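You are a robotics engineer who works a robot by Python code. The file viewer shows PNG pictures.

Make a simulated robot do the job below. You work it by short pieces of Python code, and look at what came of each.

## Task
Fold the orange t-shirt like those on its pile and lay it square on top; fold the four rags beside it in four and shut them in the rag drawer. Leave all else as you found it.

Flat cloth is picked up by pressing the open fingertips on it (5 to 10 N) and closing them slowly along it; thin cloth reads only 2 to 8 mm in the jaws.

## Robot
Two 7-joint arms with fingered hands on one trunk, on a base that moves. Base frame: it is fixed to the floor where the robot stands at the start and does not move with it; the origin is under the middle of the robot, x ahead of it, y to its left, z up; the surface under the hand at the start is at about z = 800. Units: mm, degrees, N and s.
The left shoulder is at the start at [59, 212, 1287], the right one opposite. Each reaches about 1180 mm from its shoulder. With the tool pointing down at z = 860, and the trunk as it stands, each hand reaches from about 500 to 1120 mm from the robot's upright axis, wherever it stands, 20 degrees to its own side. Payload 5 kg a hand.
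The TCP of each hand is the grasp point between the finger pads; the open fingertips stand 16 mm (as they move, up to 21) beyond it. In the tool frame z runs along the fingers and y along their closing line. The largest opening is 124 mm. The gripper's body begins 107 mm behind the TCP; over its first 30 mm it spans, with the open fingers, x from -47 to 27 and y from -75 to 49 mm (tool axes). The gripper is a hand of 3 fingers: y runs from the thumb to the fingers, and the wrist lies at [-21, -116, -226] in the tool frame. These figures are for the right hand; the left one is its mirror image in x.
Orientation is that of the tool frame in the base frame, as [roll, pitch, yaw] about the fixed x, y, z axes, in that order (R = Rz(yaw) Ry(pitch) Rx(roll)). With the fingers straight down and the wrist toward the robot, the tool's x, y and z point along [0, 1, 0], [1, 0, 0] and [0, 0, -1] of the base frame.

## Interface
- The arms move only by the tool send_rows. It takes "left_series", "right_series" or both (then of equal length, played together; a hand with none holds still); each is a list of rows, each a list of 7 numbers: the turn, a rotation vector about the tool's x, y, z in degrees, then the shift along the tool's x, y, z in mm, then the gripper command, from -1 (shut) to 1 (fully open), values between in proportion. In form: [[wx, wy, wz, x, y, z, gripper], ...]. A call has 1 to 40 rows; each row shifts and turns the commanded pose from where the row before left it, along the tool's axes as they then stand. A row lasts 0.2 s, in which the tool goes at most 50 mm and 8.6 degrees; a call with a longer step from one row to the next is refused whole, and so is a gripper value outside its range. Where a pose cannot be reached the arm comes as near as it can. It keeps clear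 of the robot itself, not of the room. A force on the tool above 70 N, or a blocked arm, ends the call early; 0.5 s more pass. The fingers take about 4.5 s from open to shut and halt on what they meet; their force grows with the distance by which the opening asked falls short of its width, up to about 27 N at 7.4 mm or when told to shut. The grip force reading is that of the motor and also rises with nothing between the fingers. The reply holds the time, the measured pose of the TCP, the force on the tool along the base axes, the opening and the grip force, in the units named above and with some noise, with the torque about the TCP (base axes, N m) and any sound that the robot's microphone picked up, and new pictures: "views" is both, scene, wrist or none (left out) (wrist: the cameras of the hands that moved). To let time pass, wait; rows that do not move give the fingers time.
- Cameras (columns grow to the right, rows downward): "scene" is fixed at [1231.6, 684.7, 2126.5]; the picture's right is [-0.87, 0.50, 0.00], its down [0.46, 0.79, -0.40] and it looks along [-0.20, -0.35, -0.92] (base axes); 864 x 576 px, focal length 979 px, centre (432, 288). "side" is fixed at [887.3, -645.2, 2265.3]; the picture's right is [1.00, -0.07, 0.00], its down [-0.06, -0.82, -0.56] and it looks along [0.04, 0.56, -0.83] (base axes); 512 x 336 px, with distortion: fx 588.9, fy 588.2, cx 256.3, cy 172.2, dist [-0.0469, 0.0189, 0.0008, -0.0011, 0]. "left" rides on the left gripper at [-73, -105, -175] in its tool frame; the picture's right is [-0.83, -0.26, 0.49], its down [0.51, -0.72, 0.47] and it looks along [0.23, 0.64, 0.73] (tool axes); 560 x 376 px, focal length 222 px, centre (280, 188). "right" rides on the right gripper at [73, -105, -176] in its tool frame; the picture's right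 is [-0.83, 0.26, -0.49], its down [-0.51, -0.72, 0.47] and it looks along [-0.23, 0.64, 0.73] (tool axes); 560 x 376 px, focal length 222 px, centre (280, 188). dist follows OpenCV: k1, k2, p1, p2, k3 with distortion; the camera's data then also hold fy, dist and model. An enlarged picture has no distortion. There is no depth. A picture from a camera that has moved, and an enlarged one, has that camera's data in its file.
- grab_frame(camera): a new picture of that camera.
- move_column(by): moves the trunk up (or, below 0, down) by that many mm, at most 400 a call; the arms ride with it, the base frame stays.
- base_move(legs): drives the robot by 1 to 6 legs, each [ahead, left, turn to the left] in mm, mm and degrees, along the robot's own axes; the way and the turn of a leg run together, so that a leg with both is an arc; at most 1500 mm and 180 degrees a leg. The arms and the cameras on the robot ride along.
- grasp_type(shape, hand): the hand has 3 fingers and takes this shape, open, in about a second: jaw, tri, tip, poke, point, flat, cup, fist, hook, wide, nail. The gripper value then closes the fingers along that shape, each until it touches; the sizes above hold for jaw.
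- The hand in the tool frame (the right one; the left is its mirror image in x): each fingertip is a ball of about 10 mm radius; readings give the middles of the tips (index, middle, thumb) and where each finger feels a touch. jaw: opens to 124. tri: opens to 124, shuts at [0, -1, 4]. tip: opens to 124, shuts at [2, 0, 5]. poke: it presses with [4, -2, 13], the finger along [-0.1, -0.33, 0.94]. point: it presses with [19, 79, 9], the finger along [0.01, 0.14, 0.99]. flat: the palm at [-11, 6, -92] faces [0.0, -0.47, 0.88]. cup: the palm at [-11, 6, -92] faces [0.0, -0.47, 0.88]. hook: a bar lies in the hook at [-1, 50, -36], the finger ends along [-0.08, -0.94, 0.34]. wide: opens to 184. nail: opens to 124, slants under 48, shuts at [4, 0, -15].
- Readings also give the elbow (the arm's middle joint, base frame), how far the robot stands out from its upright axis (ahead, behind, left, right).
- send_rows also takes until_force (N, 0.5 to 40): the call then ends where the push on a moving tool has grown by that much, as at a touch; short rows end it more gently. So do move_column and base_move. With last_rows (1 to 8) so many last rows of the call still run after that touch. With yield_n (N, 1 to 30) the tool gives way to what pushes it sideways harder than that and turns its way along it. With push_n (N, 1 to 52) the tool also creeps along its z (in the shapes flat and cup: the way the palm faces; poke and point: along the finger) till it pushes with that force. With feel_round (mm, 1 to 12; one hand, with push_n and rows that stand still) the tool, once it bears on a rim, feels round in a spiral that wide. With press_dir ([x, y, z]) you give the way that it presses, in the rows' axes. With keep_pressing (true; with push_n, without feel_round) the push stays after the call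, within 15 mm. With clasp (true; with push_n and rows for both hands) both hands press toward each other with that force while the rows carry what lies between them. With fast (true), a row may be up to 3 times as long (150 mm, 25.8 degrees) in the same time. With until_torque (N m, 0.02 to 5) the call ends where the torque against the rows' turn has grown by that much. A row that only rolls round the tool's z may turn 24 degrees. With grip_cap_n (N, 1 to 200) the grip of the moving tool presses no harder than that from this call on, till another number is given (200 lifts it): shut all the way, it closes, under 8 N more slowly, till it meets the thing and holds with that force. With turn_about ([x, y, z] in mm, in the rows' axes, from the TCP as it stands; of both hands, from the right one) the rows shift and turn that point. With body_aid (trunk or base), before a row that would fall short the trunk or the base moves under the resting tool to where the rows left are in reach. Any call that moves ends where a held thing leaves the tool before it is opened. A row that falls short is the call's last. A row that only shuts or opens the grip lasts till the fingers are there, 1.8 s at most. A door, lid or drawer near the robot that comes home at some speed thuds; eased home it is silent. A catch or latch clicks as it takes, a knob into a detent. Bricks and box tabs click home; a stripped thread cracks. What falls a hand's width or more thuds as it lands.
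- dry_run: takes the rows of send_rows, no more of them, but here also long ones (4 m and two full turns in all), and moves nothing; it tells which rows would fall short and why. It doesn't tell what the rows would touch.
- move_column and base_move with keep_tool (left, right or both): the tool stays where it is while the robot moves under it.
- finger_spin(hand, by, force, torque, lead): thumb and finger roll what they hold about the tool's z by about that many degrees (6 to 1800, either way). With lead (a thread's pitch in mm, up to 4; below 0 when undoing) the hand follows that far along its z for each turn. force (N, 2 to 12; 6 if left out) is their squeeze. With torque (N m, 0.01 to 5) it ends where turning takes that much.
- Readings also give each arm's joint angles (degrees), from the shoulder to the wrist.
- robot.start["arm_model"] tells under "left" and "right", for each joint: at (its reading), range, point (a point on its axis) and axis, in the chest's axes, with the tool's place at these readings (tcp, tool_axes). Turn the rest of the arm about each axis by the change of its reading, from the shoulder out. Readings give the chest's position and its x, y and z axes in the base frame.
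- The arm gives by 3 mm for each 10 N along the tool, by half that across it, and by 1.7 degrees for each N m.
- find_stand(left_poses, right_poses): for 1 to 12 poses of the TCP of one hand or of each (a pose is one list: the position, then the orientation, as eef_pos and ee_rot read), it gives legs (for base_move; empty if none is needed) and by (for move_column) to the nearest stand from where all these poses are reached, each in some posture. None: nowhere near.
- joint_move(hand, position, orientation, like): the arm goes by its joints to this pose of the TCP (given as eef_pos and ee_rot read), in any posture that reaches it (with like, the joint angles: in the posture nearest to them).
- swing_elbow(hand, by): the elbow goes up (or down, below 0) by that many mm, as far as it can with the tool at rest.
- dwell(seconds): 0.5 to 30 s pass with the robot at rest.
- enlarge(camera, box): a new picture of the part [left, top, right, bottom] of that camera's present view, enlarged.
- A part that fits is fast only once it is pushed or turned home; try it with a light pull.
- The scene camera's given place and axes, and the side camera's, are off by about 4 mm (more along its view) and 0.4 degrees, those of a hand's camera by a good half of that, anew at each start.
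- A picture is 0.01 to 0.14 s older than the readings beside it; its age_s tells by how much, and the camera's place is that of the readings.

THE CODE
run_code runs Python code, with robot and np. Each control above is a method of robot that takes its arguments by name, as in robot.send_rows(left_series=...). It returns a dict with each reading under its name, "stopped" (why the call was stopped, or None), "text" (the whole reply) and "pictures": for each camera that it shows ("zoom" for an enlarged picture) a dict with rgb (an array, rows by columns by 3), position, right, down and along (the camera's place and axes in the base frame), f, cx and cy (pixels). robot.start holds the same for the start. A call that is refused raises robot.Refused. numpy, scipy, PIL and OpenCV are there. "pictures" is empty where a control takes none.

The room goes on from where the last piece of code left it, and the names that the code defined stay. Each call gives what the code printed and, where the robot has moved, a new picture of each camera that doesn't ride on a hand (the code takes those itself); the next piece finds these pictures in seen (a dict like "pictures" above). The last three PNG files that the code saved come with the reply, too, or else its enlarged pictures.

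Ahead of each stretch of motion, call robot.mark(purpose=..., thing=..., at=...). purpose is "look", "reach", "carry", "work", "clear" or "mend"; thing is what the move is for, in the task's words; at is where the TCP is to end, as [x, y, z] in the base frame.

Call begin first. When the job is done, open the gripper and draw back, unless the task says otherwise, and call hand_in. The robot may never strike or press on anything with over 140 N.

Request:
begin()

```text
The code runs in /workdir/runs/start0.
time: 0.0
left_eef_pos: [625.9, 539.6, 985.8]
left_ee_rot: [-180.0, 0.2, 90.4]
left_wrist_force: [0.0, 0.0, 0.0]
left_torque: [0.0, 0.0, 0.0]
left_opening: 123.6
left_grip_force: 0.1
left_shape: jaw
left_fingertips: [[-9.5, 71.1, 4.1], [15.9, 70.7, 5.2], [0.0, -71.5, 2.1]]
left_joint angles: [38.6, 30.6, 25.9, 112.0, 36.5, -101.1, -8.9]
left_elbow: [201.0, 469.0, 906.9]
right_eef_pos: [602.9, 20.0, 914.7]
right_ee_rot: [179.9, 0.0, 89.6]
right_wrist_force: [0.0, 0.0, 0.0]
right_torque: [0.0, 0.0, 0.0]
right_opening: 123.6
right_grip_force: 0.1
right_shape: jaw
right_fingertips: [[9.3, 71.2, 3.8], [-16.4, 72.3, 5.2], [0.2, -71.7, 1.8]]
right_joint angles: [78.8, 31.2, -74.0, 123.6, 26.8, -97.7, 78.7]
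right_elbow: [419.1, -430.0, 1056.9]
trunk travel left (down, up): [-477.0, 87.0]
robot x, y, heading: [2.6, 0.8, -0.1]
stands out: [720.0, 260.0, 620.0, 510.0]
chest position: [40.7, 0.1, 1294.3]
chest axes: [[0.9225, 0.0, -0.386], [0.0, 1.0, 0.0], [0.386, 0.0, 0.9225]]
at 0 s; pictures: scene, side
```

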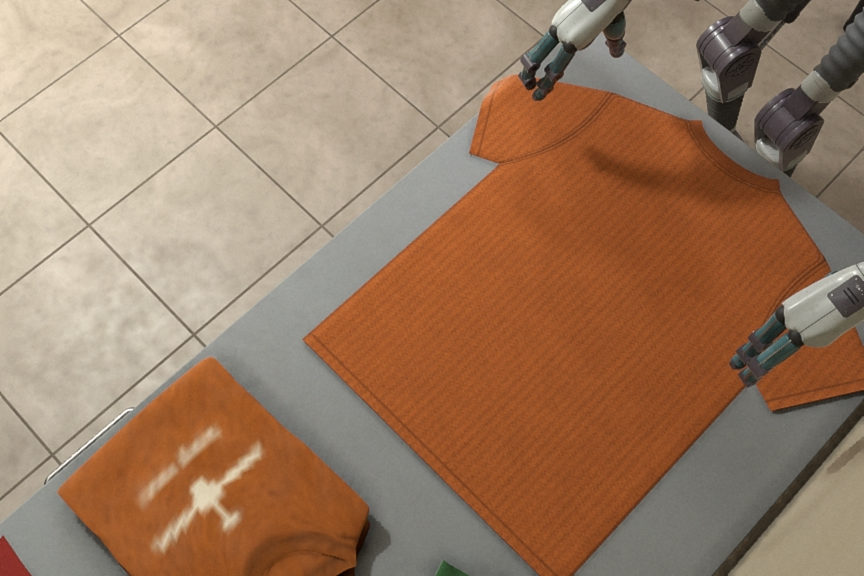

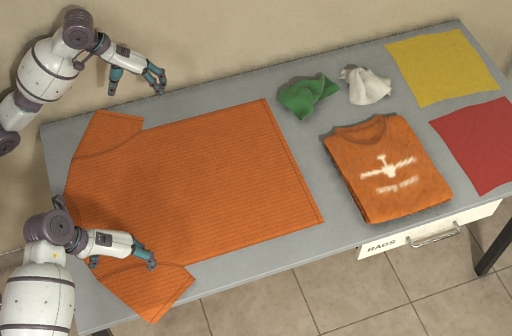

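```python
import numpy as np
from PIL import Image
print(robot.start.keys())
for k,v in robot.start['pictures'].items():
    print(k,{a:(b if a!='rgb' else b.shape) for a,b in v.items()})
print(robot.start['arm_model'])
r=robot.enlarge(camera='side',box=[256,0,512,168])
r=robot.enlarge(camera='side',box=[290,100,512,290])
r=robot.enlarge(camera='scene',box=[0,320,400,576])
```

```text
dict_keys(['stopped', 'text', 'time', 'left_eef_pos', 'left_ee_rot', 'left_wrist_force', 'left_torque', 'left_opening', 'left_grip_force', 'left_shape', 'left_fingertips', 'left_joint angles', 'left_elbow', 'right_eef_pos', 'right_ee_rot', 'right_wrist_force', 'right_torque', 'right_opening', 'right_grip_force', 'right_shape', 'right_fingertips', 'right_joint angles', 'right_elbow', 'trunk travel left (down, up)', 'robot x, y, heading', 'stands out', 'chest position', 'chest axes', 'pictures', 'arm_model'])
scene {'position': array([1231.6,  684.7, 2126.5]), 'right': array([-0.8667,  0.4988,  0.    ]), 'down': array([ 0.4574,  0.7948, -0.399 ]), 'along': array([-0.199 , -0.3458, -0.917 ]), 'f': 979.2, 'cx': 432.0, 'cy': 288.0, 'age_s': 0.017, 'rgb': (576, 864, 3)}
right {'position': array([ 498.3,   93.6, 1091. ]), 'right': array([ 0.2565, -0.8311,  0.4935]), 'down': array([-0.7248, -0.5031, -0.4707]), 'along': array([ 0.6395, -0.2369, -0.7314]), 'f': 222.4, 'cx': 280.0, 'cy': 188.0, 'age_s': 0.033, 'rgb': (376, 560, 3)}
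left {'position': array([ 522.5,  465.7, 1161.4]), 'right': array([-0.2576, -0.8335, -0.4889]), 'down': array([-0.7253,  0.5011, -0.4721]), 'along': array([ 0.6385,  0.233 , -0.7335]), 'f': 222.4, 'cx': 280.0, 'cy': 188.0, 'age_s': 0.03, 'rgb': (376, 560, 3)}
side {'position': array([ 887.3, -645.2, 2265.3]), 'right': array([ 0.9977, -0.068 ,  0.    ]), 'down': array([-0.0562, -0.8241, -0.5637]), 'along': array([ 0.0383,  0.5624, -0.826 ]), 'f': 588.9, 'cx': 256.3, 'cy': 172.2, 'fy': 588.2, 'dist': array([-0.0469,  0.0189,  0.0008, -0.0011,  0.    ]), 'model': 'radial', 'age_s': 0.025, 'rgb': (336, 512, 3)}
{'left': {'at': [38.62, 30.62, 25.91, 111.96, 36.48, -101.09, -8.91], 'range': [[-66.0, 170.0], [-23.0, 147.0], [-147.0, 147.0], [2.0, 144.0], [-164.0, 164.0], [-115.0, 115.0], [-172.0, 172.0]], 'point': [[20.0, 127.9, 0.0], [20.0, 211.7, 0.0], [97.1, 284.8, -96.5], [297.2, 468.9, -295.3], [368.2, 513.3, -175.9], [464.9, 560.8, 104.4], [512.4, 560.9, 76.7]], 'axis': [[0.0, -1.0, 0.0], [0.7813, 0.0, 0.6242], [-0.5371, -0.5093, 0.6724], [0.6274, -0.774, -0.0852], [-0.322, -0.1583, -0.9334], [0.083, -0.9868, 0.1388], [-0.8635, -0.0017, 0.5044]], 'slides': [False, False, False, False, False, False, False], 'tcp': [658.9, 539.6, -58.8], 'tool_axes': [[-0.0049, 1.0, -0.0051], [0.9224, 0.0065, 0.3861], [0.3861, -0.0028, -0.9225]]}, 'right': {'at': [78.77, 31.24, -73.95, 123.62, 26.82, -97.71, 78.69], 'range': [[-66.0, 170.0], [-23.0, 147.0], [-147.0, 147.0], [2.0, 144.0], [-164.0, 164.0], [-115.0, 115.0], [-172.0, 172.0]], 'point': [[20.0, -128.0, 0.0], [20.0, -211.7, 0.0], [140.4, -286.2, -23.9], [440.7, -430.3, -73.4], [474.8, -292.2, -41.4], [471.1, -0.5, 29.8], [518.6, -0.7, 2.1]], 'axis': [[0.0, -1.0, 0.0], [-0.1948, 0.0, -0.9809], [0.8387, -0.5186, -0.1665], [0.0465, -0.2364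, 0.9705], [-0.0125, 0.9714, 0.2372], [0.4922, -0.2005, 0.847], [0.8642, -0.0041, -0.5032]], 'slides': [False, False, False, False, False, False, False], 'tcp': [665.3, 20.0, -133.2], 'tool_axes': [[0.0059, 1.0, 0.0018], [0.9219, -0.0061, 0.3873], [0.3873, -0.0006, -0.9219]]}}
at 0 s; pictures: 002_zoom.png, 003_zoom.png, 004_zoom.png
```

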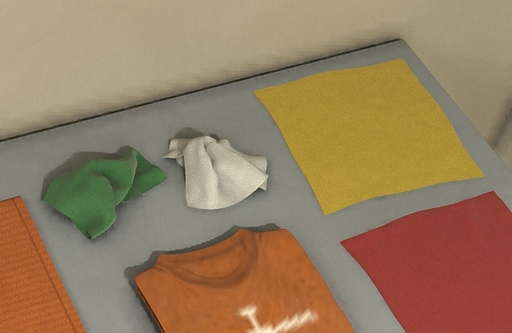

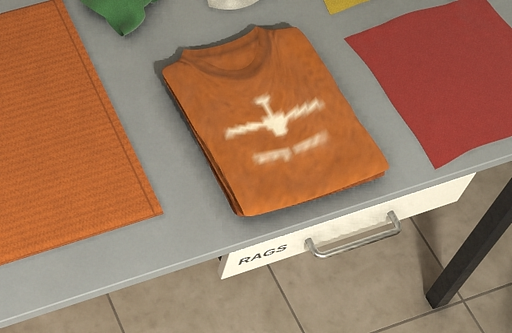

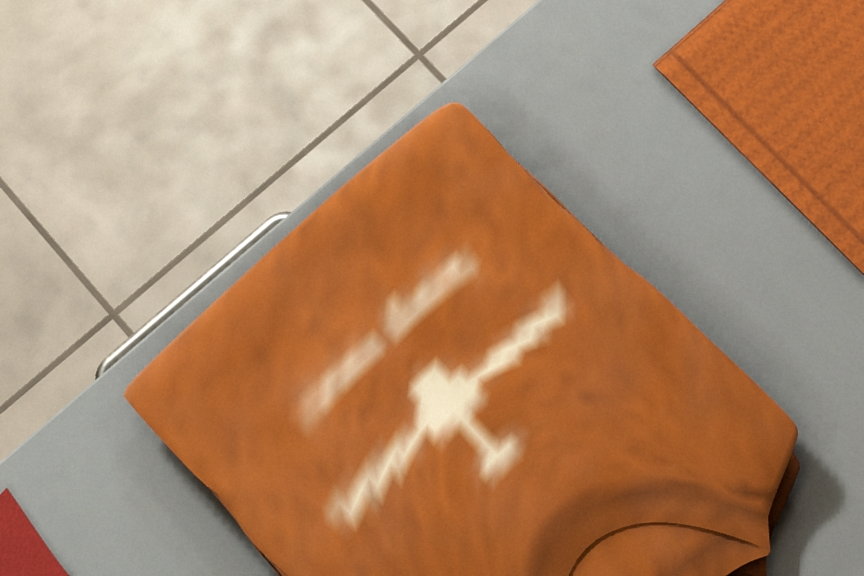

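```python
import cv2
from scipy.spatial.transform import Rotation as Rot
from PIL import ImageDraw
def proj(c,P):
    P=np.asarray(P,float); d=P-c['position']
    x=d@c['right']; y=d@c['down']; z=d@c['along']
    z=np.where(z>1,z,np.nan)
    u=x/z; v=y/z
    if 'dist' in c and c['dist'] is not None:
        k1,k2,p1,p2,k3=c['dist']; r2=u*u+v*v
        s=1+k1*r2+k2*r2*r2+k3*r2**3
        u,v=u*s+2*p1*u*v+p2*(r2+2*u*u), v*s+p1*(r2+2*v*v)+2*p2*u*v
    return np.stack([c['f']*u+c['cx'],c.get('fy',c['f'])*v+c['cy']],-1)
def ray(c,uv):
    u=(uv[0]-c['cx'])/c['f']; v=(uv[1]-c['cy'])/c.get('fy',c['f'])
    if 'dist' in c and c['dist'] is not None:
        p=cv2.undistortPoints(np.array([[[u,v]]],float),np.eye(3),np.array(c['dist']))[0,0]; u,v=p
    d=c['along']+u*c['right']+v*c['down']
    return d/np.linalg.norm(d)
def unp(c,uv,z=800):
    d=ray(c,uv); t=(z-c['position'][2])/d[2]
    return c['position']+t*d
def tri(obs):
    A=np.zeros((3,3));b=np.zeros(3)
    for c,uv in obs:
        d=ray(c,uv);M=np.eye(3)-np.outer(d,d);A+=M;b+=M@c['position']
    P=np.linalg.solve(A,b)
    return P,[float(np.linalg.norm(np.cross(P-c['position'],ray(c,uv)))) for c,uv in obs]
def ortho(c,x0,x1,y0,y1,z=800,s=1.0,grid=100):
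    xs=np.arange(x0,x1,1/s); ys=np.arange(y1,y0,-1/s)
    X,Y=np.meshgrid(xs,ys); P=np.stack([X,Y,np.full_like(X,z)],-1)
    uv=np.nan_to_num(proj(c,P),nan=-1).astype(np.float32)
    im=cv2.remap(np.ascontiguousarray(c['rgb']),uv[...,0]-0.5,uv[...,1]-0.5,cv2.INTER_CUBIC)
    im=Image.fromarray(im); 
    if grid:
        d=ImageDraw.Draw(im,'RGBA')
        for x in range(int(np.ceil(x0/grid))*grid,int(x1),grid):
            d.line([((x-x0)*s,0),((x-x0)*s,im.size[1])],fill=(0,255,255,70)); d.text(((x-x0)*s+2,2),str(x),fill=(255,255,0,255))
        for y in range(int(np.ceil(y0/grid))*grid,int(y1),grid):
            d.line([(0,(y1-y)*s),(im.size[0],(y1-y)*s)],fill=(0,255,255,70)); d.text((2,(y1-y)*s+2),str(y),fill=(255,255,0,255))
    return im
S0=robot.start['pictures']
ortho(S0['side'],200,2000,-300,1100,s=0.75).save('a.png')
ortho(S0['scene'],200,2000,-300,1100,s=0.75).save('b.png')
Image.fromarray(np.vstack([S0['left']['rgb'],S0['right']['rgb']])).save('c.png')
```

```text
at 0 s; pictures: a.png, b.png, c.png
```

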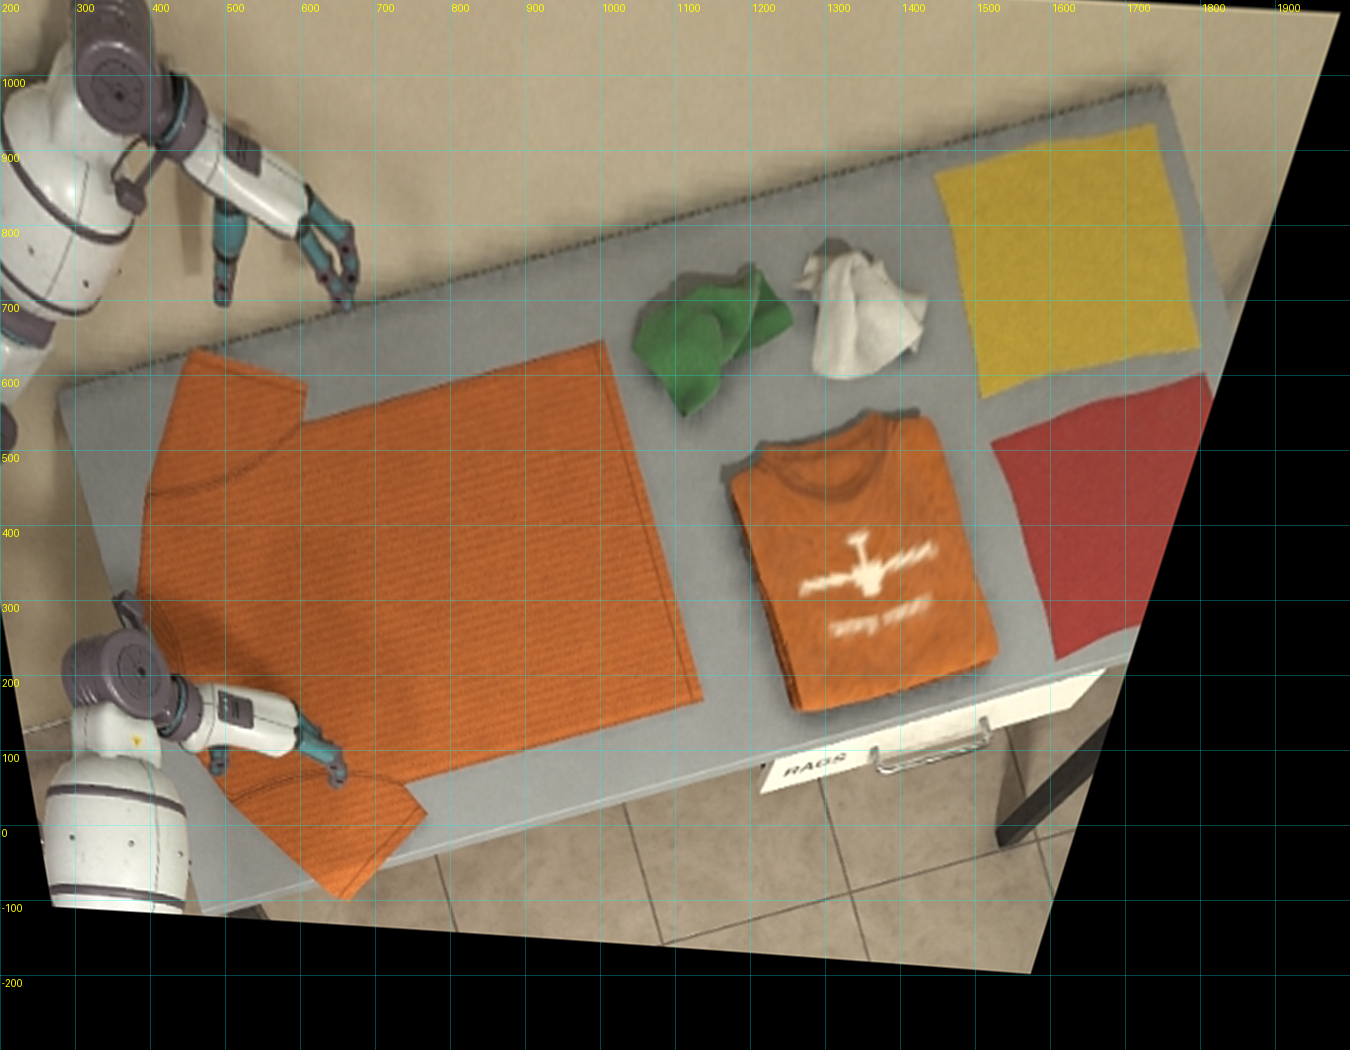

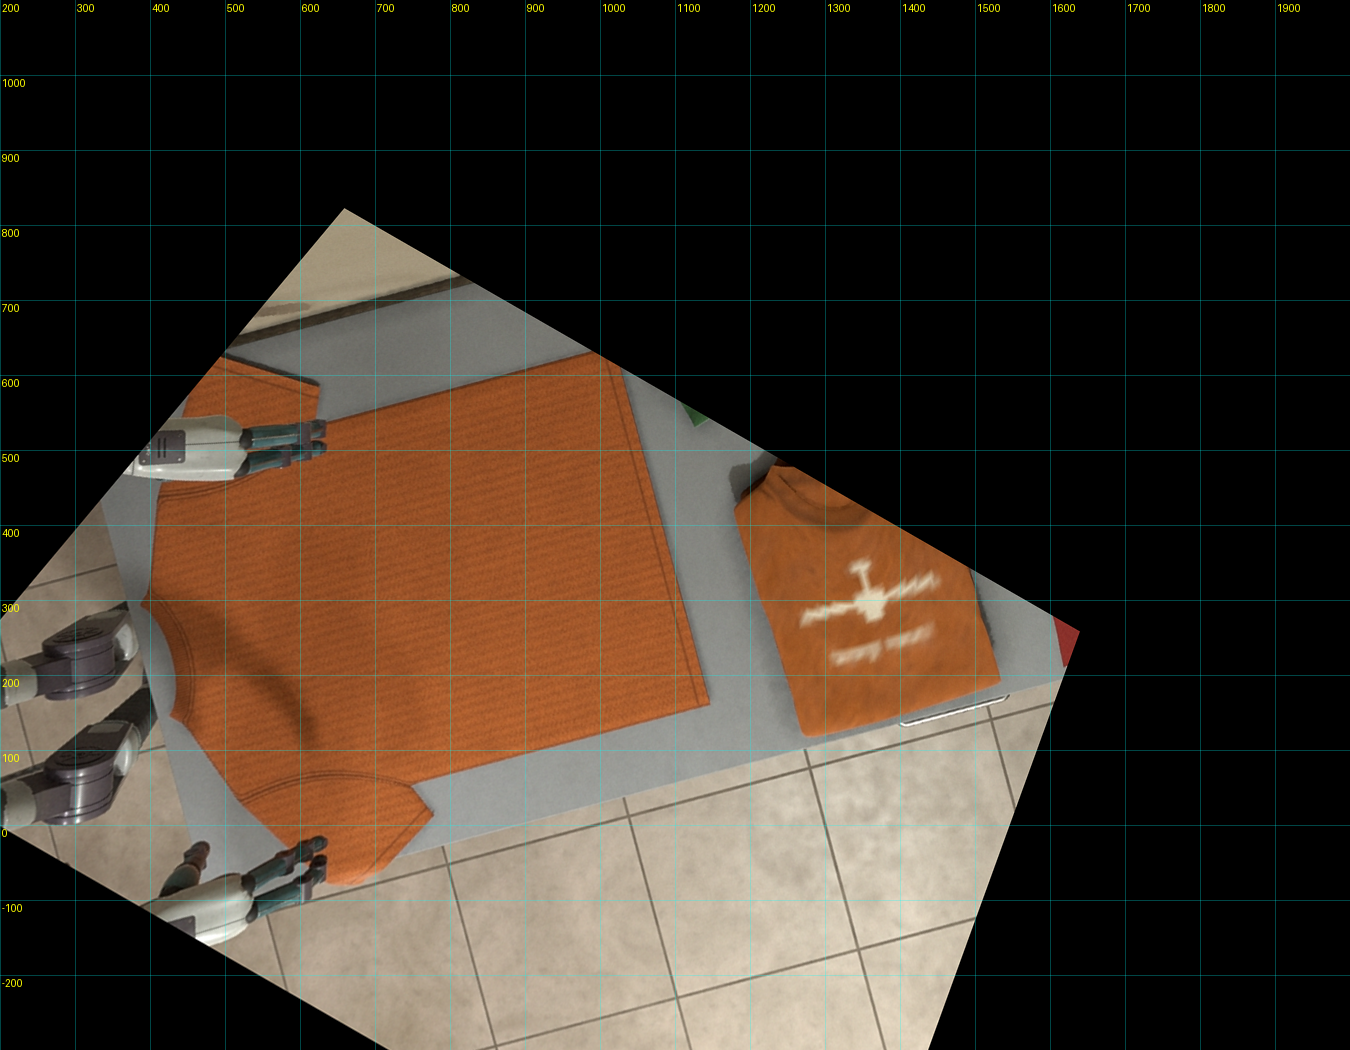

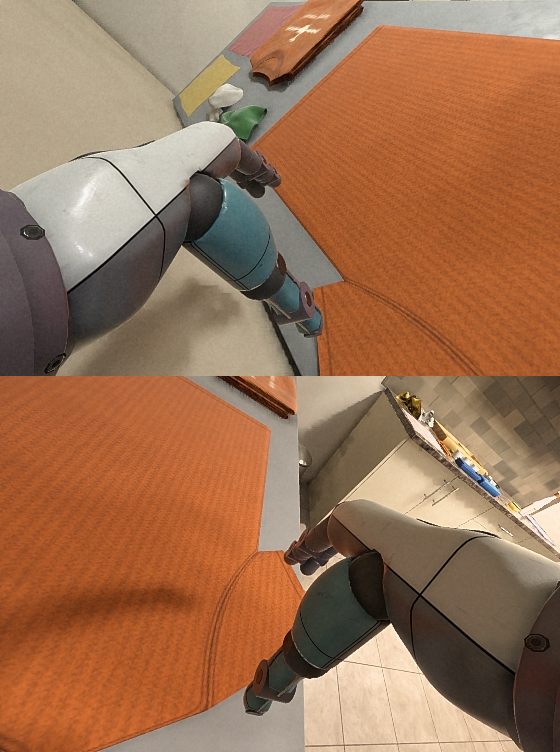

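```python
r=robot.enlarge(camera='right',box=[280,0,560,376])
Image.fromarray(r['pictures']['zoom']['rgb']).save('a.png')
r=robot.enlarge(camera='left',box=[200,0,380,120])
Image.fromarray(r['pictures']['zoom']['rgb']).save('b.png')
A=ortho(S0['scene'],-500,2500,-2000,600,z=0,s=0.25,grid=500);B=ortho(S0['right'],-500,2500,-2000,600,z=0,s=0.25,grid=500)
Image.fromarray(np.hstack([np.array(A),np.array(B)])).save('c.png')
```

```text
at 0 s; pictures: a.png, b.png, c.png
```

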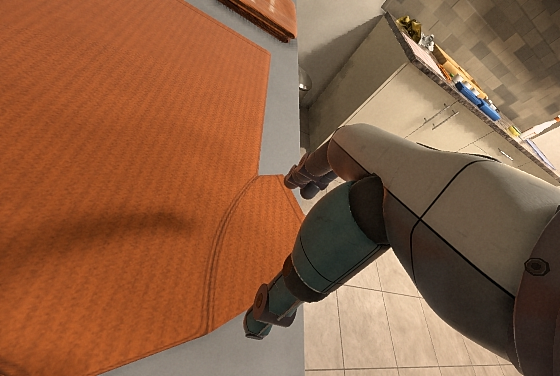

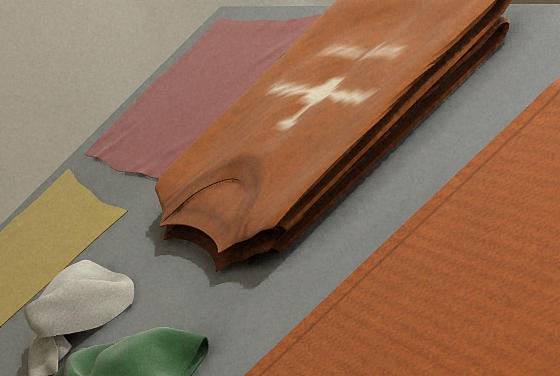

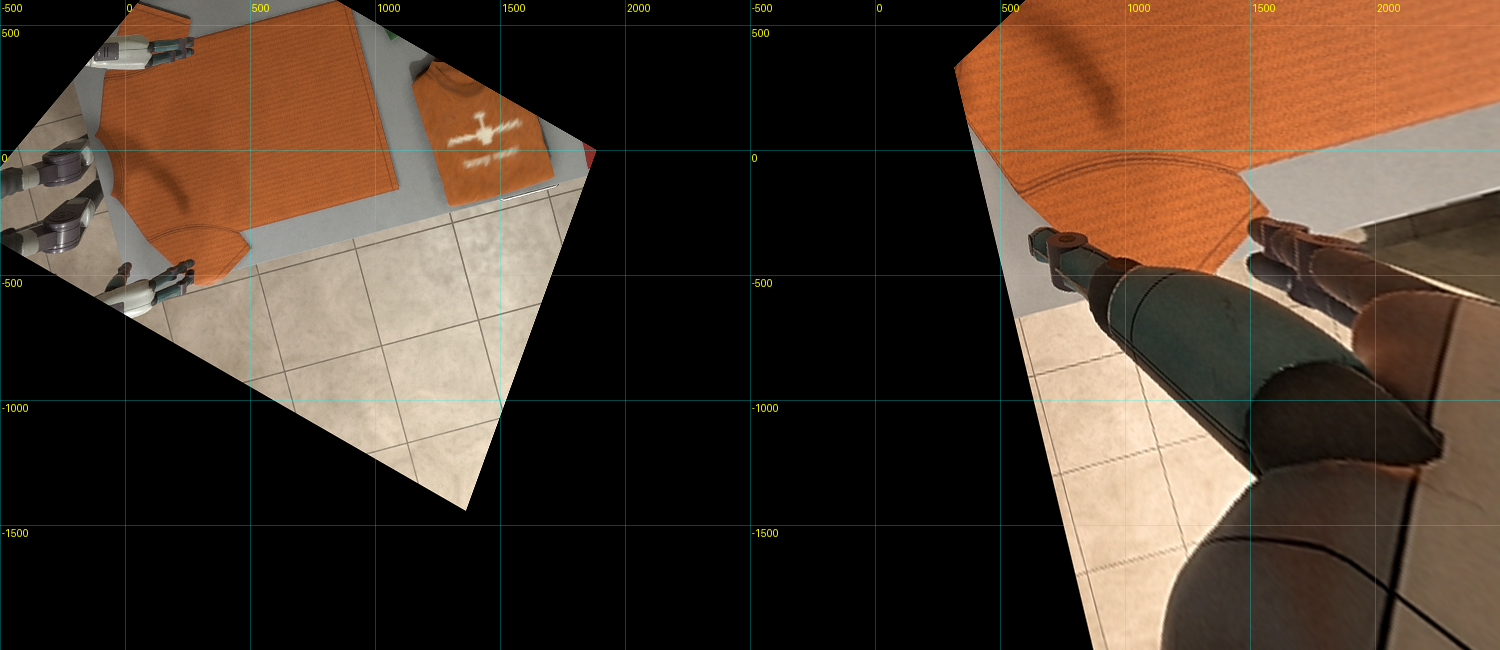

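```python
B=ortho(S0['right'],-500,5000,-4500,1500,z=0,s=0.15,grid=500)
B.save('c.png')
# table edges
sc=S0['scene'];sd=S0['side']
print([unp(sc,p).round() for p in [(0,523),(330,235),(470,125)]])
print([unp(sd,p).round() for p in [(41,126),(458,20),(78,335),(356,247)]])
for nm,a,b in [('hem front',(304,341),(323.5,222)),('armpit front',(498,163),(184,266)),('sleeve front',(470,153),(195.5,279)),('pile c',(58,491),(453,194)),('pile c2',(213,357),(367,223))]:
    print(nm,tri([(sc,a),(sd,b)]))
r=robot.enlarge(camera='scene',box=[650,0,864,200])
Image.fromarray(r['pictures']['zoom']['rgb']).save('a.png')
r=robot.enlarge(camera='side',box=[300,90,470,240])
Image.fromarray(r['pictures']['zoom']['rgb']).save('b.png')
```

```text
[array([1616.,  193.,  800.]), array([1034.,   32.,  800.]), array([750., -31., 800.])]
[array([280., 579., 800.]), array([1747.,  983.,  800.]), array([ 468., -118.,  800.]), array([1214.,   82.,  800.])]
hem front (array([1140.07578808,  166.2569269 ,  800.53985853]), [5.598637118320039, 5.598637118320189])
armpit front (array([743.66150167,  53.6826322 , 803.55677261]), [5.420379054873239, 5.420379054872919])
sleeve front (array([772.8932377 ,  15.01556784, 801.27451063]), [4.053899106397185, 4.053899106396865])
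pile c (array([1517.27010552,  209.35660797,  842.77775218]), [5.626055336301639, 5.626055336301991])
pile c2 (array([1259.62350977,  137.30712497,  831.41634222]), [9.34641973379139, 9.34641973379106])
at 0 s; pictures: c.png, a.png, b.png
```

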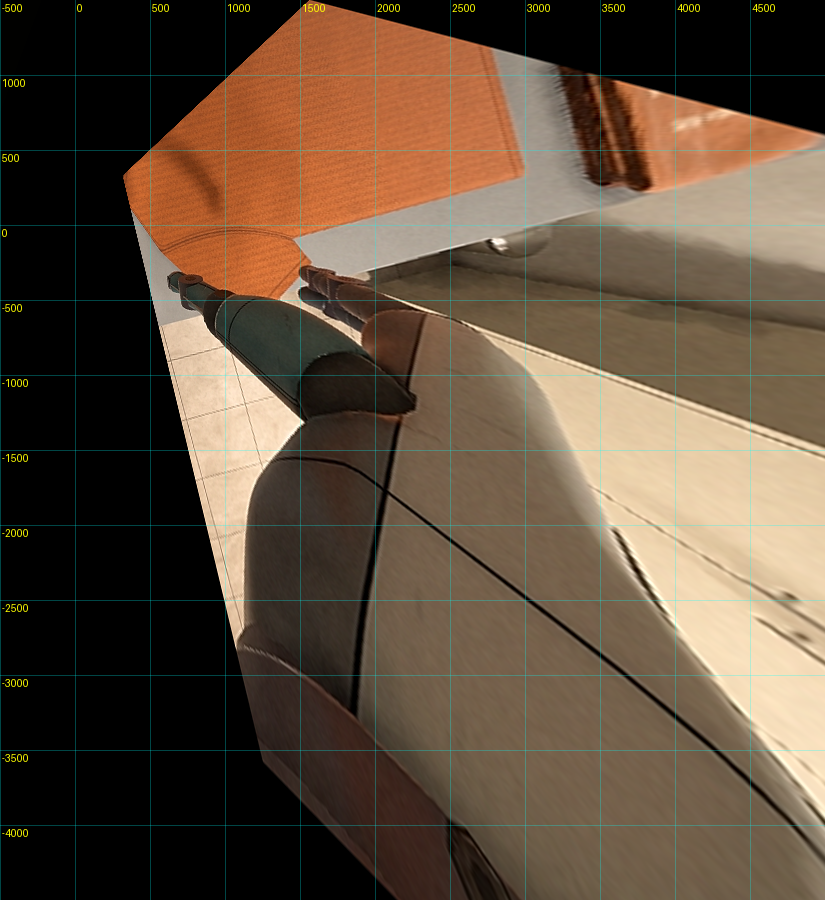

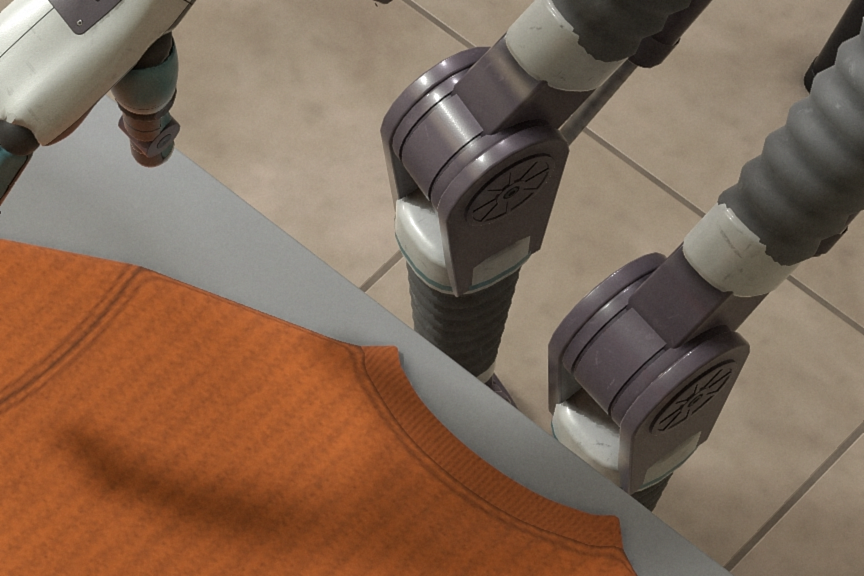

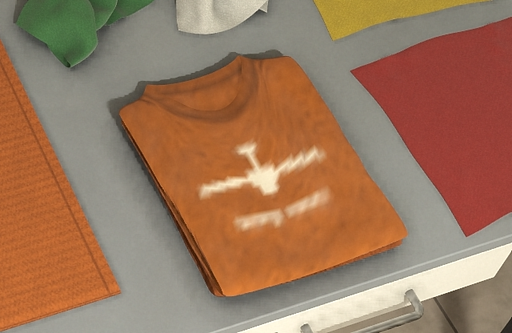

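```python
TH=np.radians(15.3); O=np.array([470.,-117.,0])
RT=np.array([[np.cos(TH),-np.sin(TH),0],[np.sin(TH),np.cos(TH),0],[0,0,1]])
def T2B(p): return np.asarray(p,float)@RT.T+O
def B2T(p): return (np.asarray(p,float)-O)@RT
CORR={'scene':np.eye(3),'side':np.eye(3),'left':np.eye(3),'right':np.eye(3)}
DPOS={k:np.zeros(3) for k in CORR}
def fix(c,name):
    c=dict(c)
    for k in('right','down','along'): c[k]=CORR[name]@c[k]
    c['position']=c['position']+DPOS[name]
    return c
def grab(name): return fix(robot.grab_frame(camera=name)['pictures'][name],name)
def zoom(name,box): return fix(robot.enlarge(camera=name,box=[int(b) for b in box])['pictures']['zoom'],name)
SZ={'scene':(864,576),'side':(512,336),'left':(560,376),'right':(560,376)}
def drawgrid(im,u0,u1,v0,v1,s,grid):
    d=ImageDraw.Draw(im,'RGBA')
    for x in range(int(np.ceil(u0/grid))*grid,int(u1),grid):
        d.line([((x-u0)*s,0),((x-u0)*s,im.size[1])],fill=(0,255,255,60)); d.text(((x-u0)*s+2,2),str(x),fill=(255,255,0,255))
    for y in range(int(np.ceil(v0/grid))*grid,int(v1),grid):
        d.line([(0,(v1-y)*s),(im.size[0],(v1-y)*s)],fill=(0,255,255,60)); d.text((2,(v1-y)*s+2),str(y),fill=(255,255,0,255))
    return im
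def hi(name,u0,u1,v0,v1,z=800,s=1.0,grid=50,k=3,raw=False):
    us=u0+(np.arange(int((u1-u0)*s))+.5)/s; vs=v1-(np.arange(int((v1-v0)*s))+.5)/s
    U,V=np.meshgrid(us,vs); P=T2B(np.stack([U,V,np.full_like(U,z)],-1))
    c=grab(name); W,H=SZ[name]
    uv=np.nan_to_num(proj(c,P),nan=-1).astype(np.float32)
    out=cv2.remap(np.ascontiguousarray(c['rgb']),uv[...,0]-.5,uv[...,1]-.5,cv2.INTER_CUBIC)
    ok=(uv[...,0]>=0)&(uv[...,0]<W)&(uv[...,1]>=0)&(uv[...,1]<H)
    if k>1 and ok.any():
        w,h=W//k,H//k
        x0,x1=uv[...,0][ok].min(),uv[...,0][ok].max(); y0,y1=uv[...,1][ok].min(),uv[...,1][ok].max()
        for x in np.arange(x0-3,x1,w-10):
            for y in np.arange(y0-3,y1,h-10):
                xx=int(np.clip(x,0,W-w));yy=int(np.clip(y,0,H-h))
                if not (ok&(uv[...,0]>xx)&(uv[...,0]<xx+w)&(uv[...,1]>yy)&(uv[...,1]<yy+h)).any(): continue
                cz=zoom(name,[xx,yy,xx+w,yy+h]); hh,ww=cz['rgb'].shape[:2]
                q=np.nan_to_num(proj(cz,P),nan=-1).astype(np.float32)
                m=(q[...,0]>2)&(q[...,0]<ww-2)&(q[...,1]>2)&(q[...,1]<hh-2)
                t=cv2.remap(np.ascontiguousarray(cz['rgb']),q[...,0]-.5,q[...,1]-.5,cv2.INTER_LINEAR)
                out[m]=t[m]
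    if raw: return out
    im=Image.fromarray(out)
    return drawgrid(im,u0,u1,v0,v1,s,grid) if grid else im
def Rm(rpy): return Rot.from_euler('xyz',rpy,degrees=True).as_matrix()
def tips(r,h): return np.array(r[h+'_eef_pos'])+np.array(r[h+'_fingertips'])@Rm(r[h+'_ee_rot']).T
def showtips(r,name,h,half=30,sz=400):
    c=grab(name); P=tips(r,h); uv=proj(c,P); m=uv.mean(0); W,H=SZ[name]
    hw=max(half,np.abs(uv-m).max()+15)
    box=[max(0,m[0]-hw*1.5),max(0,m[1]-hw),min(W,m[0]+hw*1.5),min(H,m[1]+hw)]
    cz=zoom(name,box); im=Image.fromarray(cz['rgb']); d=ImageDraw.Draw(im)
    for p in P:
        q=proj(cz,p); rr=10*cz['f']/((p-cz['position'])@cz['along'])
        d.ellipse([q[0]-rr,q[1]-rr,q[0]+rr,q[1]+rr],outline=(255,0,0))
    return im
def cat(ims,ax=0):
    a=[np.array(i) for i in ims]
    if ax==0:
        w=max(i.shape[1] for i in a); a=[np.pad(i,((0,0),(0,w-i.shape[1]),(0,0))) for i in a]
    else:
        h=max(i.shape[0] for i in a); a=[np.pad(i,((0,h-i.shape[0]),(0,0),(0,0))) for i in a]
    return Image.fromarray(np.concatenate(a,ax))
r0=robot.start
cat([cat([showtips(r0,'scene','left'),showtips(r0,'side','left')],1),cat([showtips(r0,'scene','right'),showtips(r0,'side','right')],1)]).save('a.png')
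hi('side',-50,1580,-100,780,s=0.9,grid=100).save('b.png')
hi('scene',-50,1300,-100,780,s=0.9,grid=100,k=2).save('c.png')
cr=S0['right']
for p,z in [((385,12),900),((560,185),900),((410,62),860),((328,140),0),((305,150),0)]: print(p,B2T(unp(cr,p,z)).round())
print(B2T([0,0,0]))
```

```text
(385, 12) [1942. -677.  900.]
(560, 185) [ 1189. -2544.   900.]
(410, 62) [1449. -773.  860.]
(328, 140) [1626. -891.    0.]
(305, 150) [1365. -619.    0.]
[-422.46883983  236.87355144    0.        ]
at 0 s; pictures: a.png, b.png, c.png
```

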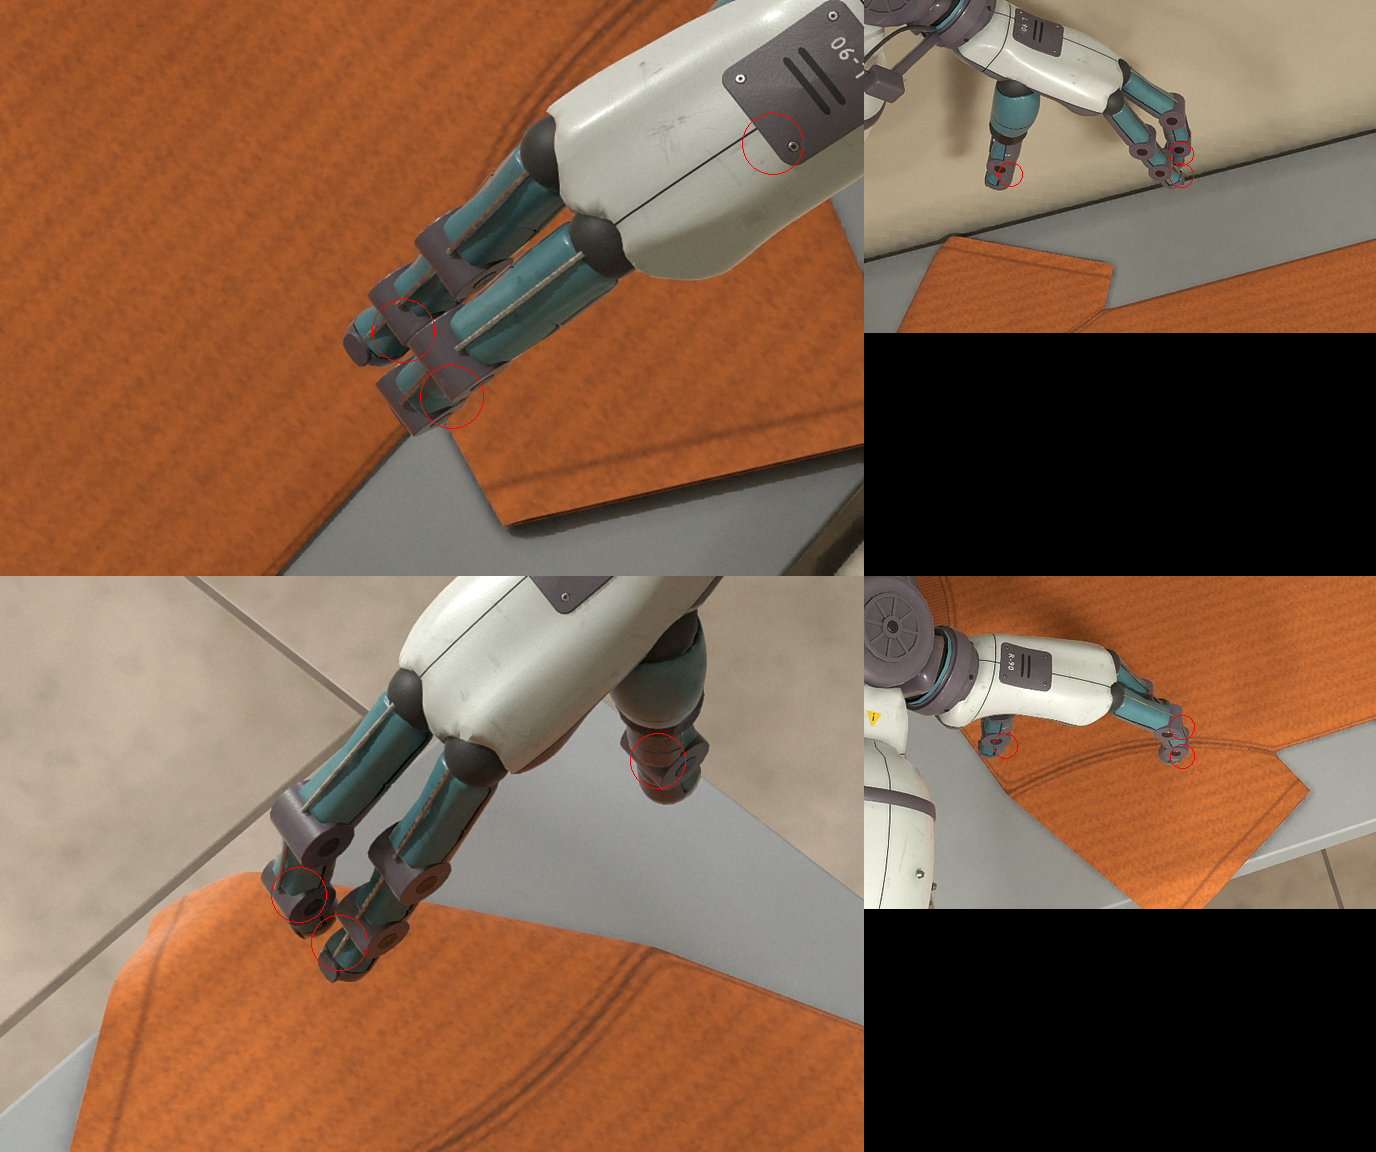

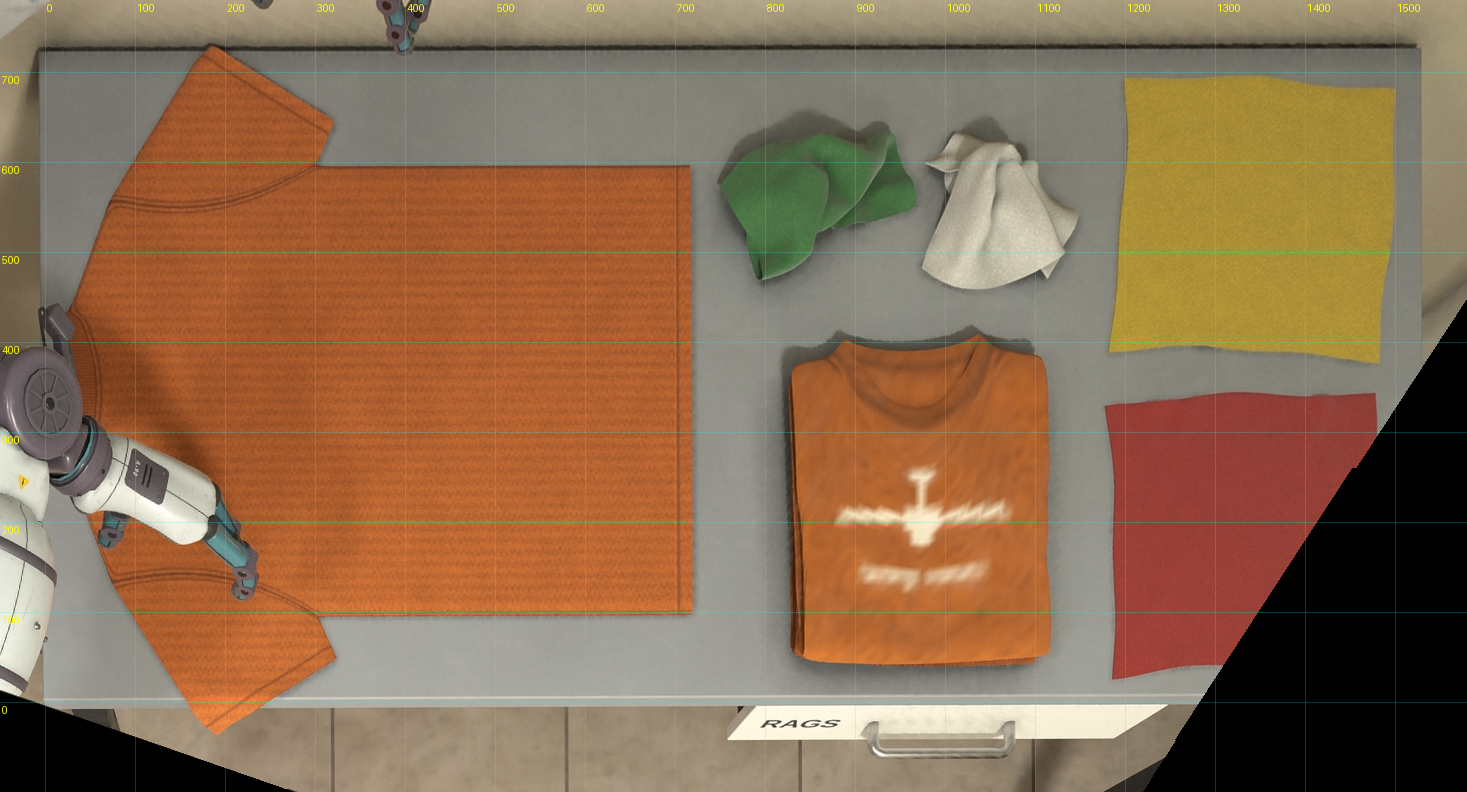

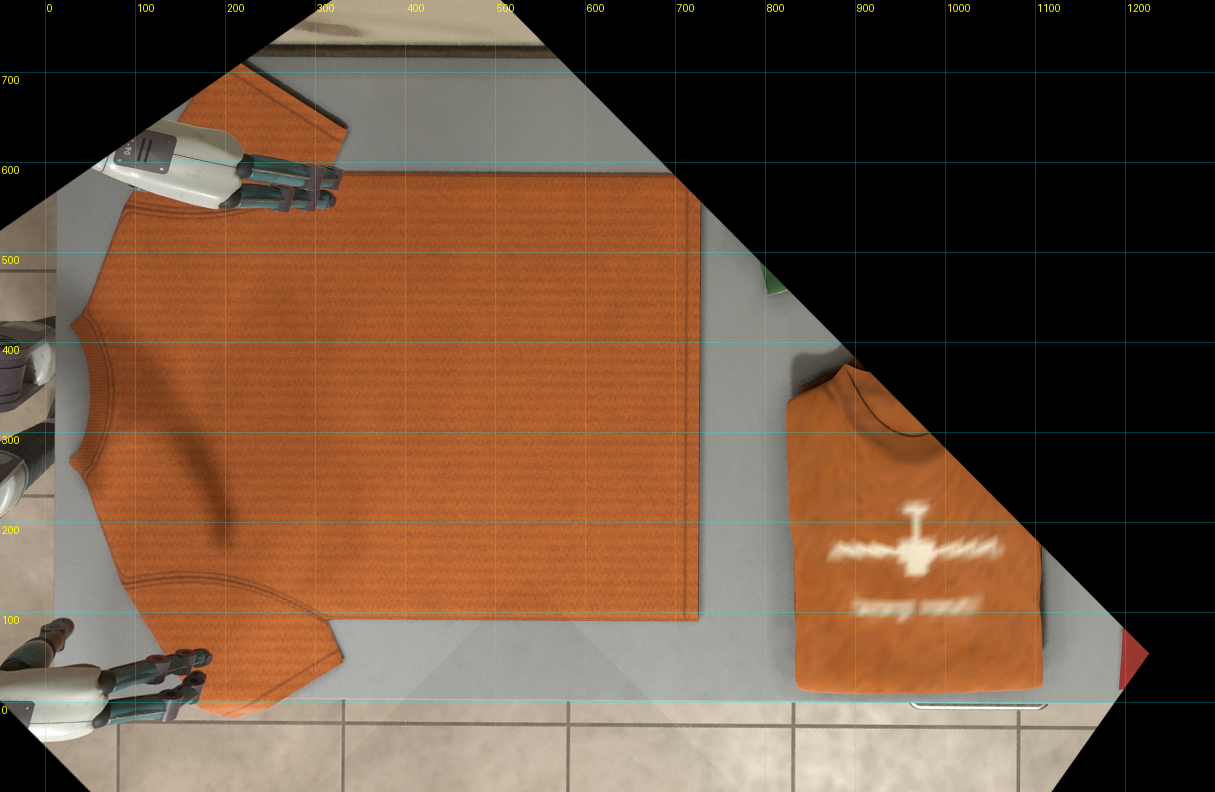

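```python
import time
DPOS['side']=np.array([8.,0,0]); DPOS['scene']=np.array([-5.,3,0])
AM=robot.start['arm_model']
def fk(h,q,full=False):
    m=AM[h]; R=np.eye(3); t=np.zeros(3); pts=[];axs=[]
    for i in range(7):
        a=np.array(m['axis'][i]);a=a/np.linalg.norm(a);p=np.array(m['point'][i])
        pts.append(R@p+t);axs.append(R@a)
        Ri=Rot.from_rotvec(a*np.radians(q[i]-m['at'][i])).as_matrix()
        t=R@(p-Ri@p)+t; R=R@Ri
    P=R@np.array(m['tcp'])+t; RR=R@np.array(m['tool_axes']).T
    return (P,RR,np.array(pts),np.array(axs)) if full else (P,RR)
def ik(h,P,R,q0,it=60,marg=4):
    q=np.array(q0,float); rg=np.array(AM[h]['range']); lo=rg[:,0]+marg; up=rg[:,1]-marg
    for _ in range(it):
        p,r,pts,axs=fk(h,q,True)
        e=np.r_[(P-p)/300,Rot.from_matrix(R@r.T).as_rotvec()]
        if np.linalg.norm(e)<1e-3: break
        J=np.vstack([np.cross(axs,p-pts).T/300,axs.T])
        free=np.ones(7,bool)
        for _2 in range(3):
            Jf=J*free; dq=Jf.T@np.linalg.solve(Jf@Jf.T+0.003*np.eye(6),e)
            bad=((q<=lo)&(dq<0))|((q>=up)&(dq>0))
            if not bad.any(): break
            free&=~bad
        dq=np.degrees(dq); dq*=min(1,20/np.abs(dq).max()); q=np.clip(q+dq,lo,up)
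    p,r,pts,_=fk(h,q,True)
    return q,np.linalg.norm(P-p),np.degrees(np.linalg.norm(Rot.from_matrix(R@r.T).as_rotvec())),pts[3]
def Rz(a): return Rot.from_euler('z',a,degrees=True).as_matrix()
def ori(head,lean=0,ldir=0):
    # T-frame tool axes: fingers down, thumb->fingers along heading 'head'; body leans by 'lean' toward direction 'ldir'
    R=Rz(head)@np.array([[0,1,0],[1,0,0],[0,0,-1.]])
    ax=np.array([-np.sin(np.radians(ldir)),np.cos(np.radians(ldir)),0])
    return Rot.from_rotvec(ax*np.radians(lean)).as_matrix()@R
def rpy(RTool): return Rot.from_matrix(RT@RTool).as_euler('xyz',degrees=True)
CH0=(np.array([38.1,0,1294.3]),np.array(robot.start['chest axes']).T)
def reach(h,stand,poses,q0=None,chest=None,v=True):
    cp,cR=chest or CH0; Rs=Rz(stand[2]); q=np.array(AM[h]['at'] if q0 is None else q0); out=[]
    for p,R in poses:
        pl=Rs.T@(np.array(p,float)-[stand[0],stand[1],0]); P=cR.T@(pl-cp); RR=cR.T@Rs.T@R
        q,e,a,el=ik(h,P,RR,q); elT=Rs@(cR@el+cp)+[stand[0],stand[1],0]
        if v: print(h,np.round(p),'err %.0f %.0f'%(e,a),q.round(),'elbow',elT.round())
        out.append(e+5*a)
    return max(out)
st=(430,-400,90)
reach('left',st,[((225,35,815),ori(75)),((225,206,990),ori(75,10,90)),((225,380,830),ori(75,20,90)),((225,650,815),ori(100)),((225,482,990),ori(100,20,-90)),((225,300,830),ori(100,40,-90))])
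reach('right',st,[((690,130,815),ori(135)),((690,206,890),ori(135,10,90)),((690,290,830),ori(135,20,90)),((690,560,815),ori(50)),((690,482,890),ori(50,20,-90)),((690,400,830),ori(50,40,-90))])
z=zoom('right',[290,0,470,170]);Image.fromarray(z['rgb']).save('a.png'); zz=z
```

```text
left [225  35 815] err 12 1 [  6.   8.   4. 140.  18. -87.  -9.] elbow [ 150. -449.  824.]
left [225 206 990] err 0 0 [  49.   28.  -12.  125.   40. -111.   19.] elbow [  -3. -124.  922.]
left [225 380 830] err 0 0 [ 59.  21. -21.  84.  35. -94.   6.] elbow [ 57. -49. 944.]
left [225 650 815] err 0 0 [ 85.   5. -24.  28.  11. -53.  21.] elbow [ 189.   93. 1090.]
left [225 482 990] err 0 0 [ 58.  20. -20. 100.   5. -75.  33.] elbow [ 67. -53. 936.]
left [225 300 830] err 0 0 [ 19.  21. -16. 117. -27. -42.  52.] elbow [  59. -336.  834.]
right [690 130 815] err 0 0 [ 76.  75. -84. 124.  57. -35.  12.] elbow [1095. -215. 1196.]
right [690 206 890] err 0 0 [ 88.  68. -81. 113.  83. -51.  -0.] elbow [1073. -150. 1204.]
right [690 290 830] err 0 0 [ 88.  55. -82.  90.  94. -58. -11.] elbow [1012.  -64. 1166.]
right [690 560 815] err 0 0 [ 94.  27. -85.  58.  40. -69.  83.] elbow [ 829.   75. 1144.]
right [690 482 890] err 0 0 [ 92.  43. -87.  93.  20. -75. 108.] elbow [ 943.    7. 1158.]
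right [690 400 830] err 0 0 [ 80.  48. -92. 103. -12. -79. 133.] elbow [ 974.  -52. 1101.]
at 0 s; pictures: a.png
```

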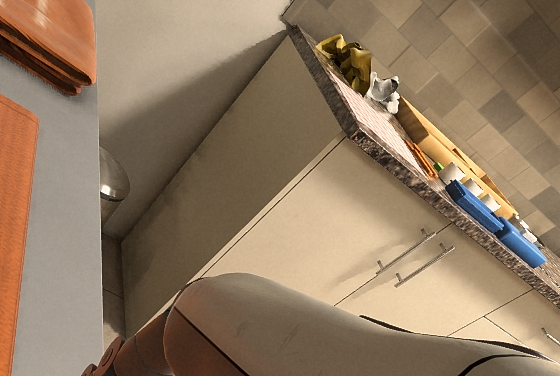

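```python
for p in [(121,240),(126,335)]: print(p,B2T(unp(zz,p,0)).round())
for z in (860,900,940,980):
    print(z,[B2T(unp(zz,p,z)).round() for p in [(291,24),(360,130),(559,285)]])
for p in [(345,137),(200,277)]:
    d=ray(zz,p)@RT; o=B2T(zz['position']); print(o.round(),d, np.degrees(np.arctan2(d[1],d[0])))
```

```text
(121, 240) [1946. -680.    0.]
(126, 335) [1375. -674.    0.]
860 [array([2383., -877.,  860.]), array([1647., -930.,  860.]), array([ 1862., -2466.,   860.])]
900 [array([1985., -691.,  900.]), array([1377., -735.,  900.]), array([ 1554., -2005.,   900.])]
940 [array([1587., -505.,  940.]), array([1106., -540.,  940.]), array([ 1246., -1544.,   940.])]
980 [array([1188., -320.,  980.]), array([ 835., -345.,  980.]), array([  938., -1083.,   980.])]
[  83.  196. 1091.] [ 0.80889973 -0.5715799  -0.13775937] -35.245563347197184
[  83.  196. 1091.] [ 0.73944365 -0.52303328 -0.42386234] -35.273049718173915
at 0 s; pictures: none, as the robot has not moved
```

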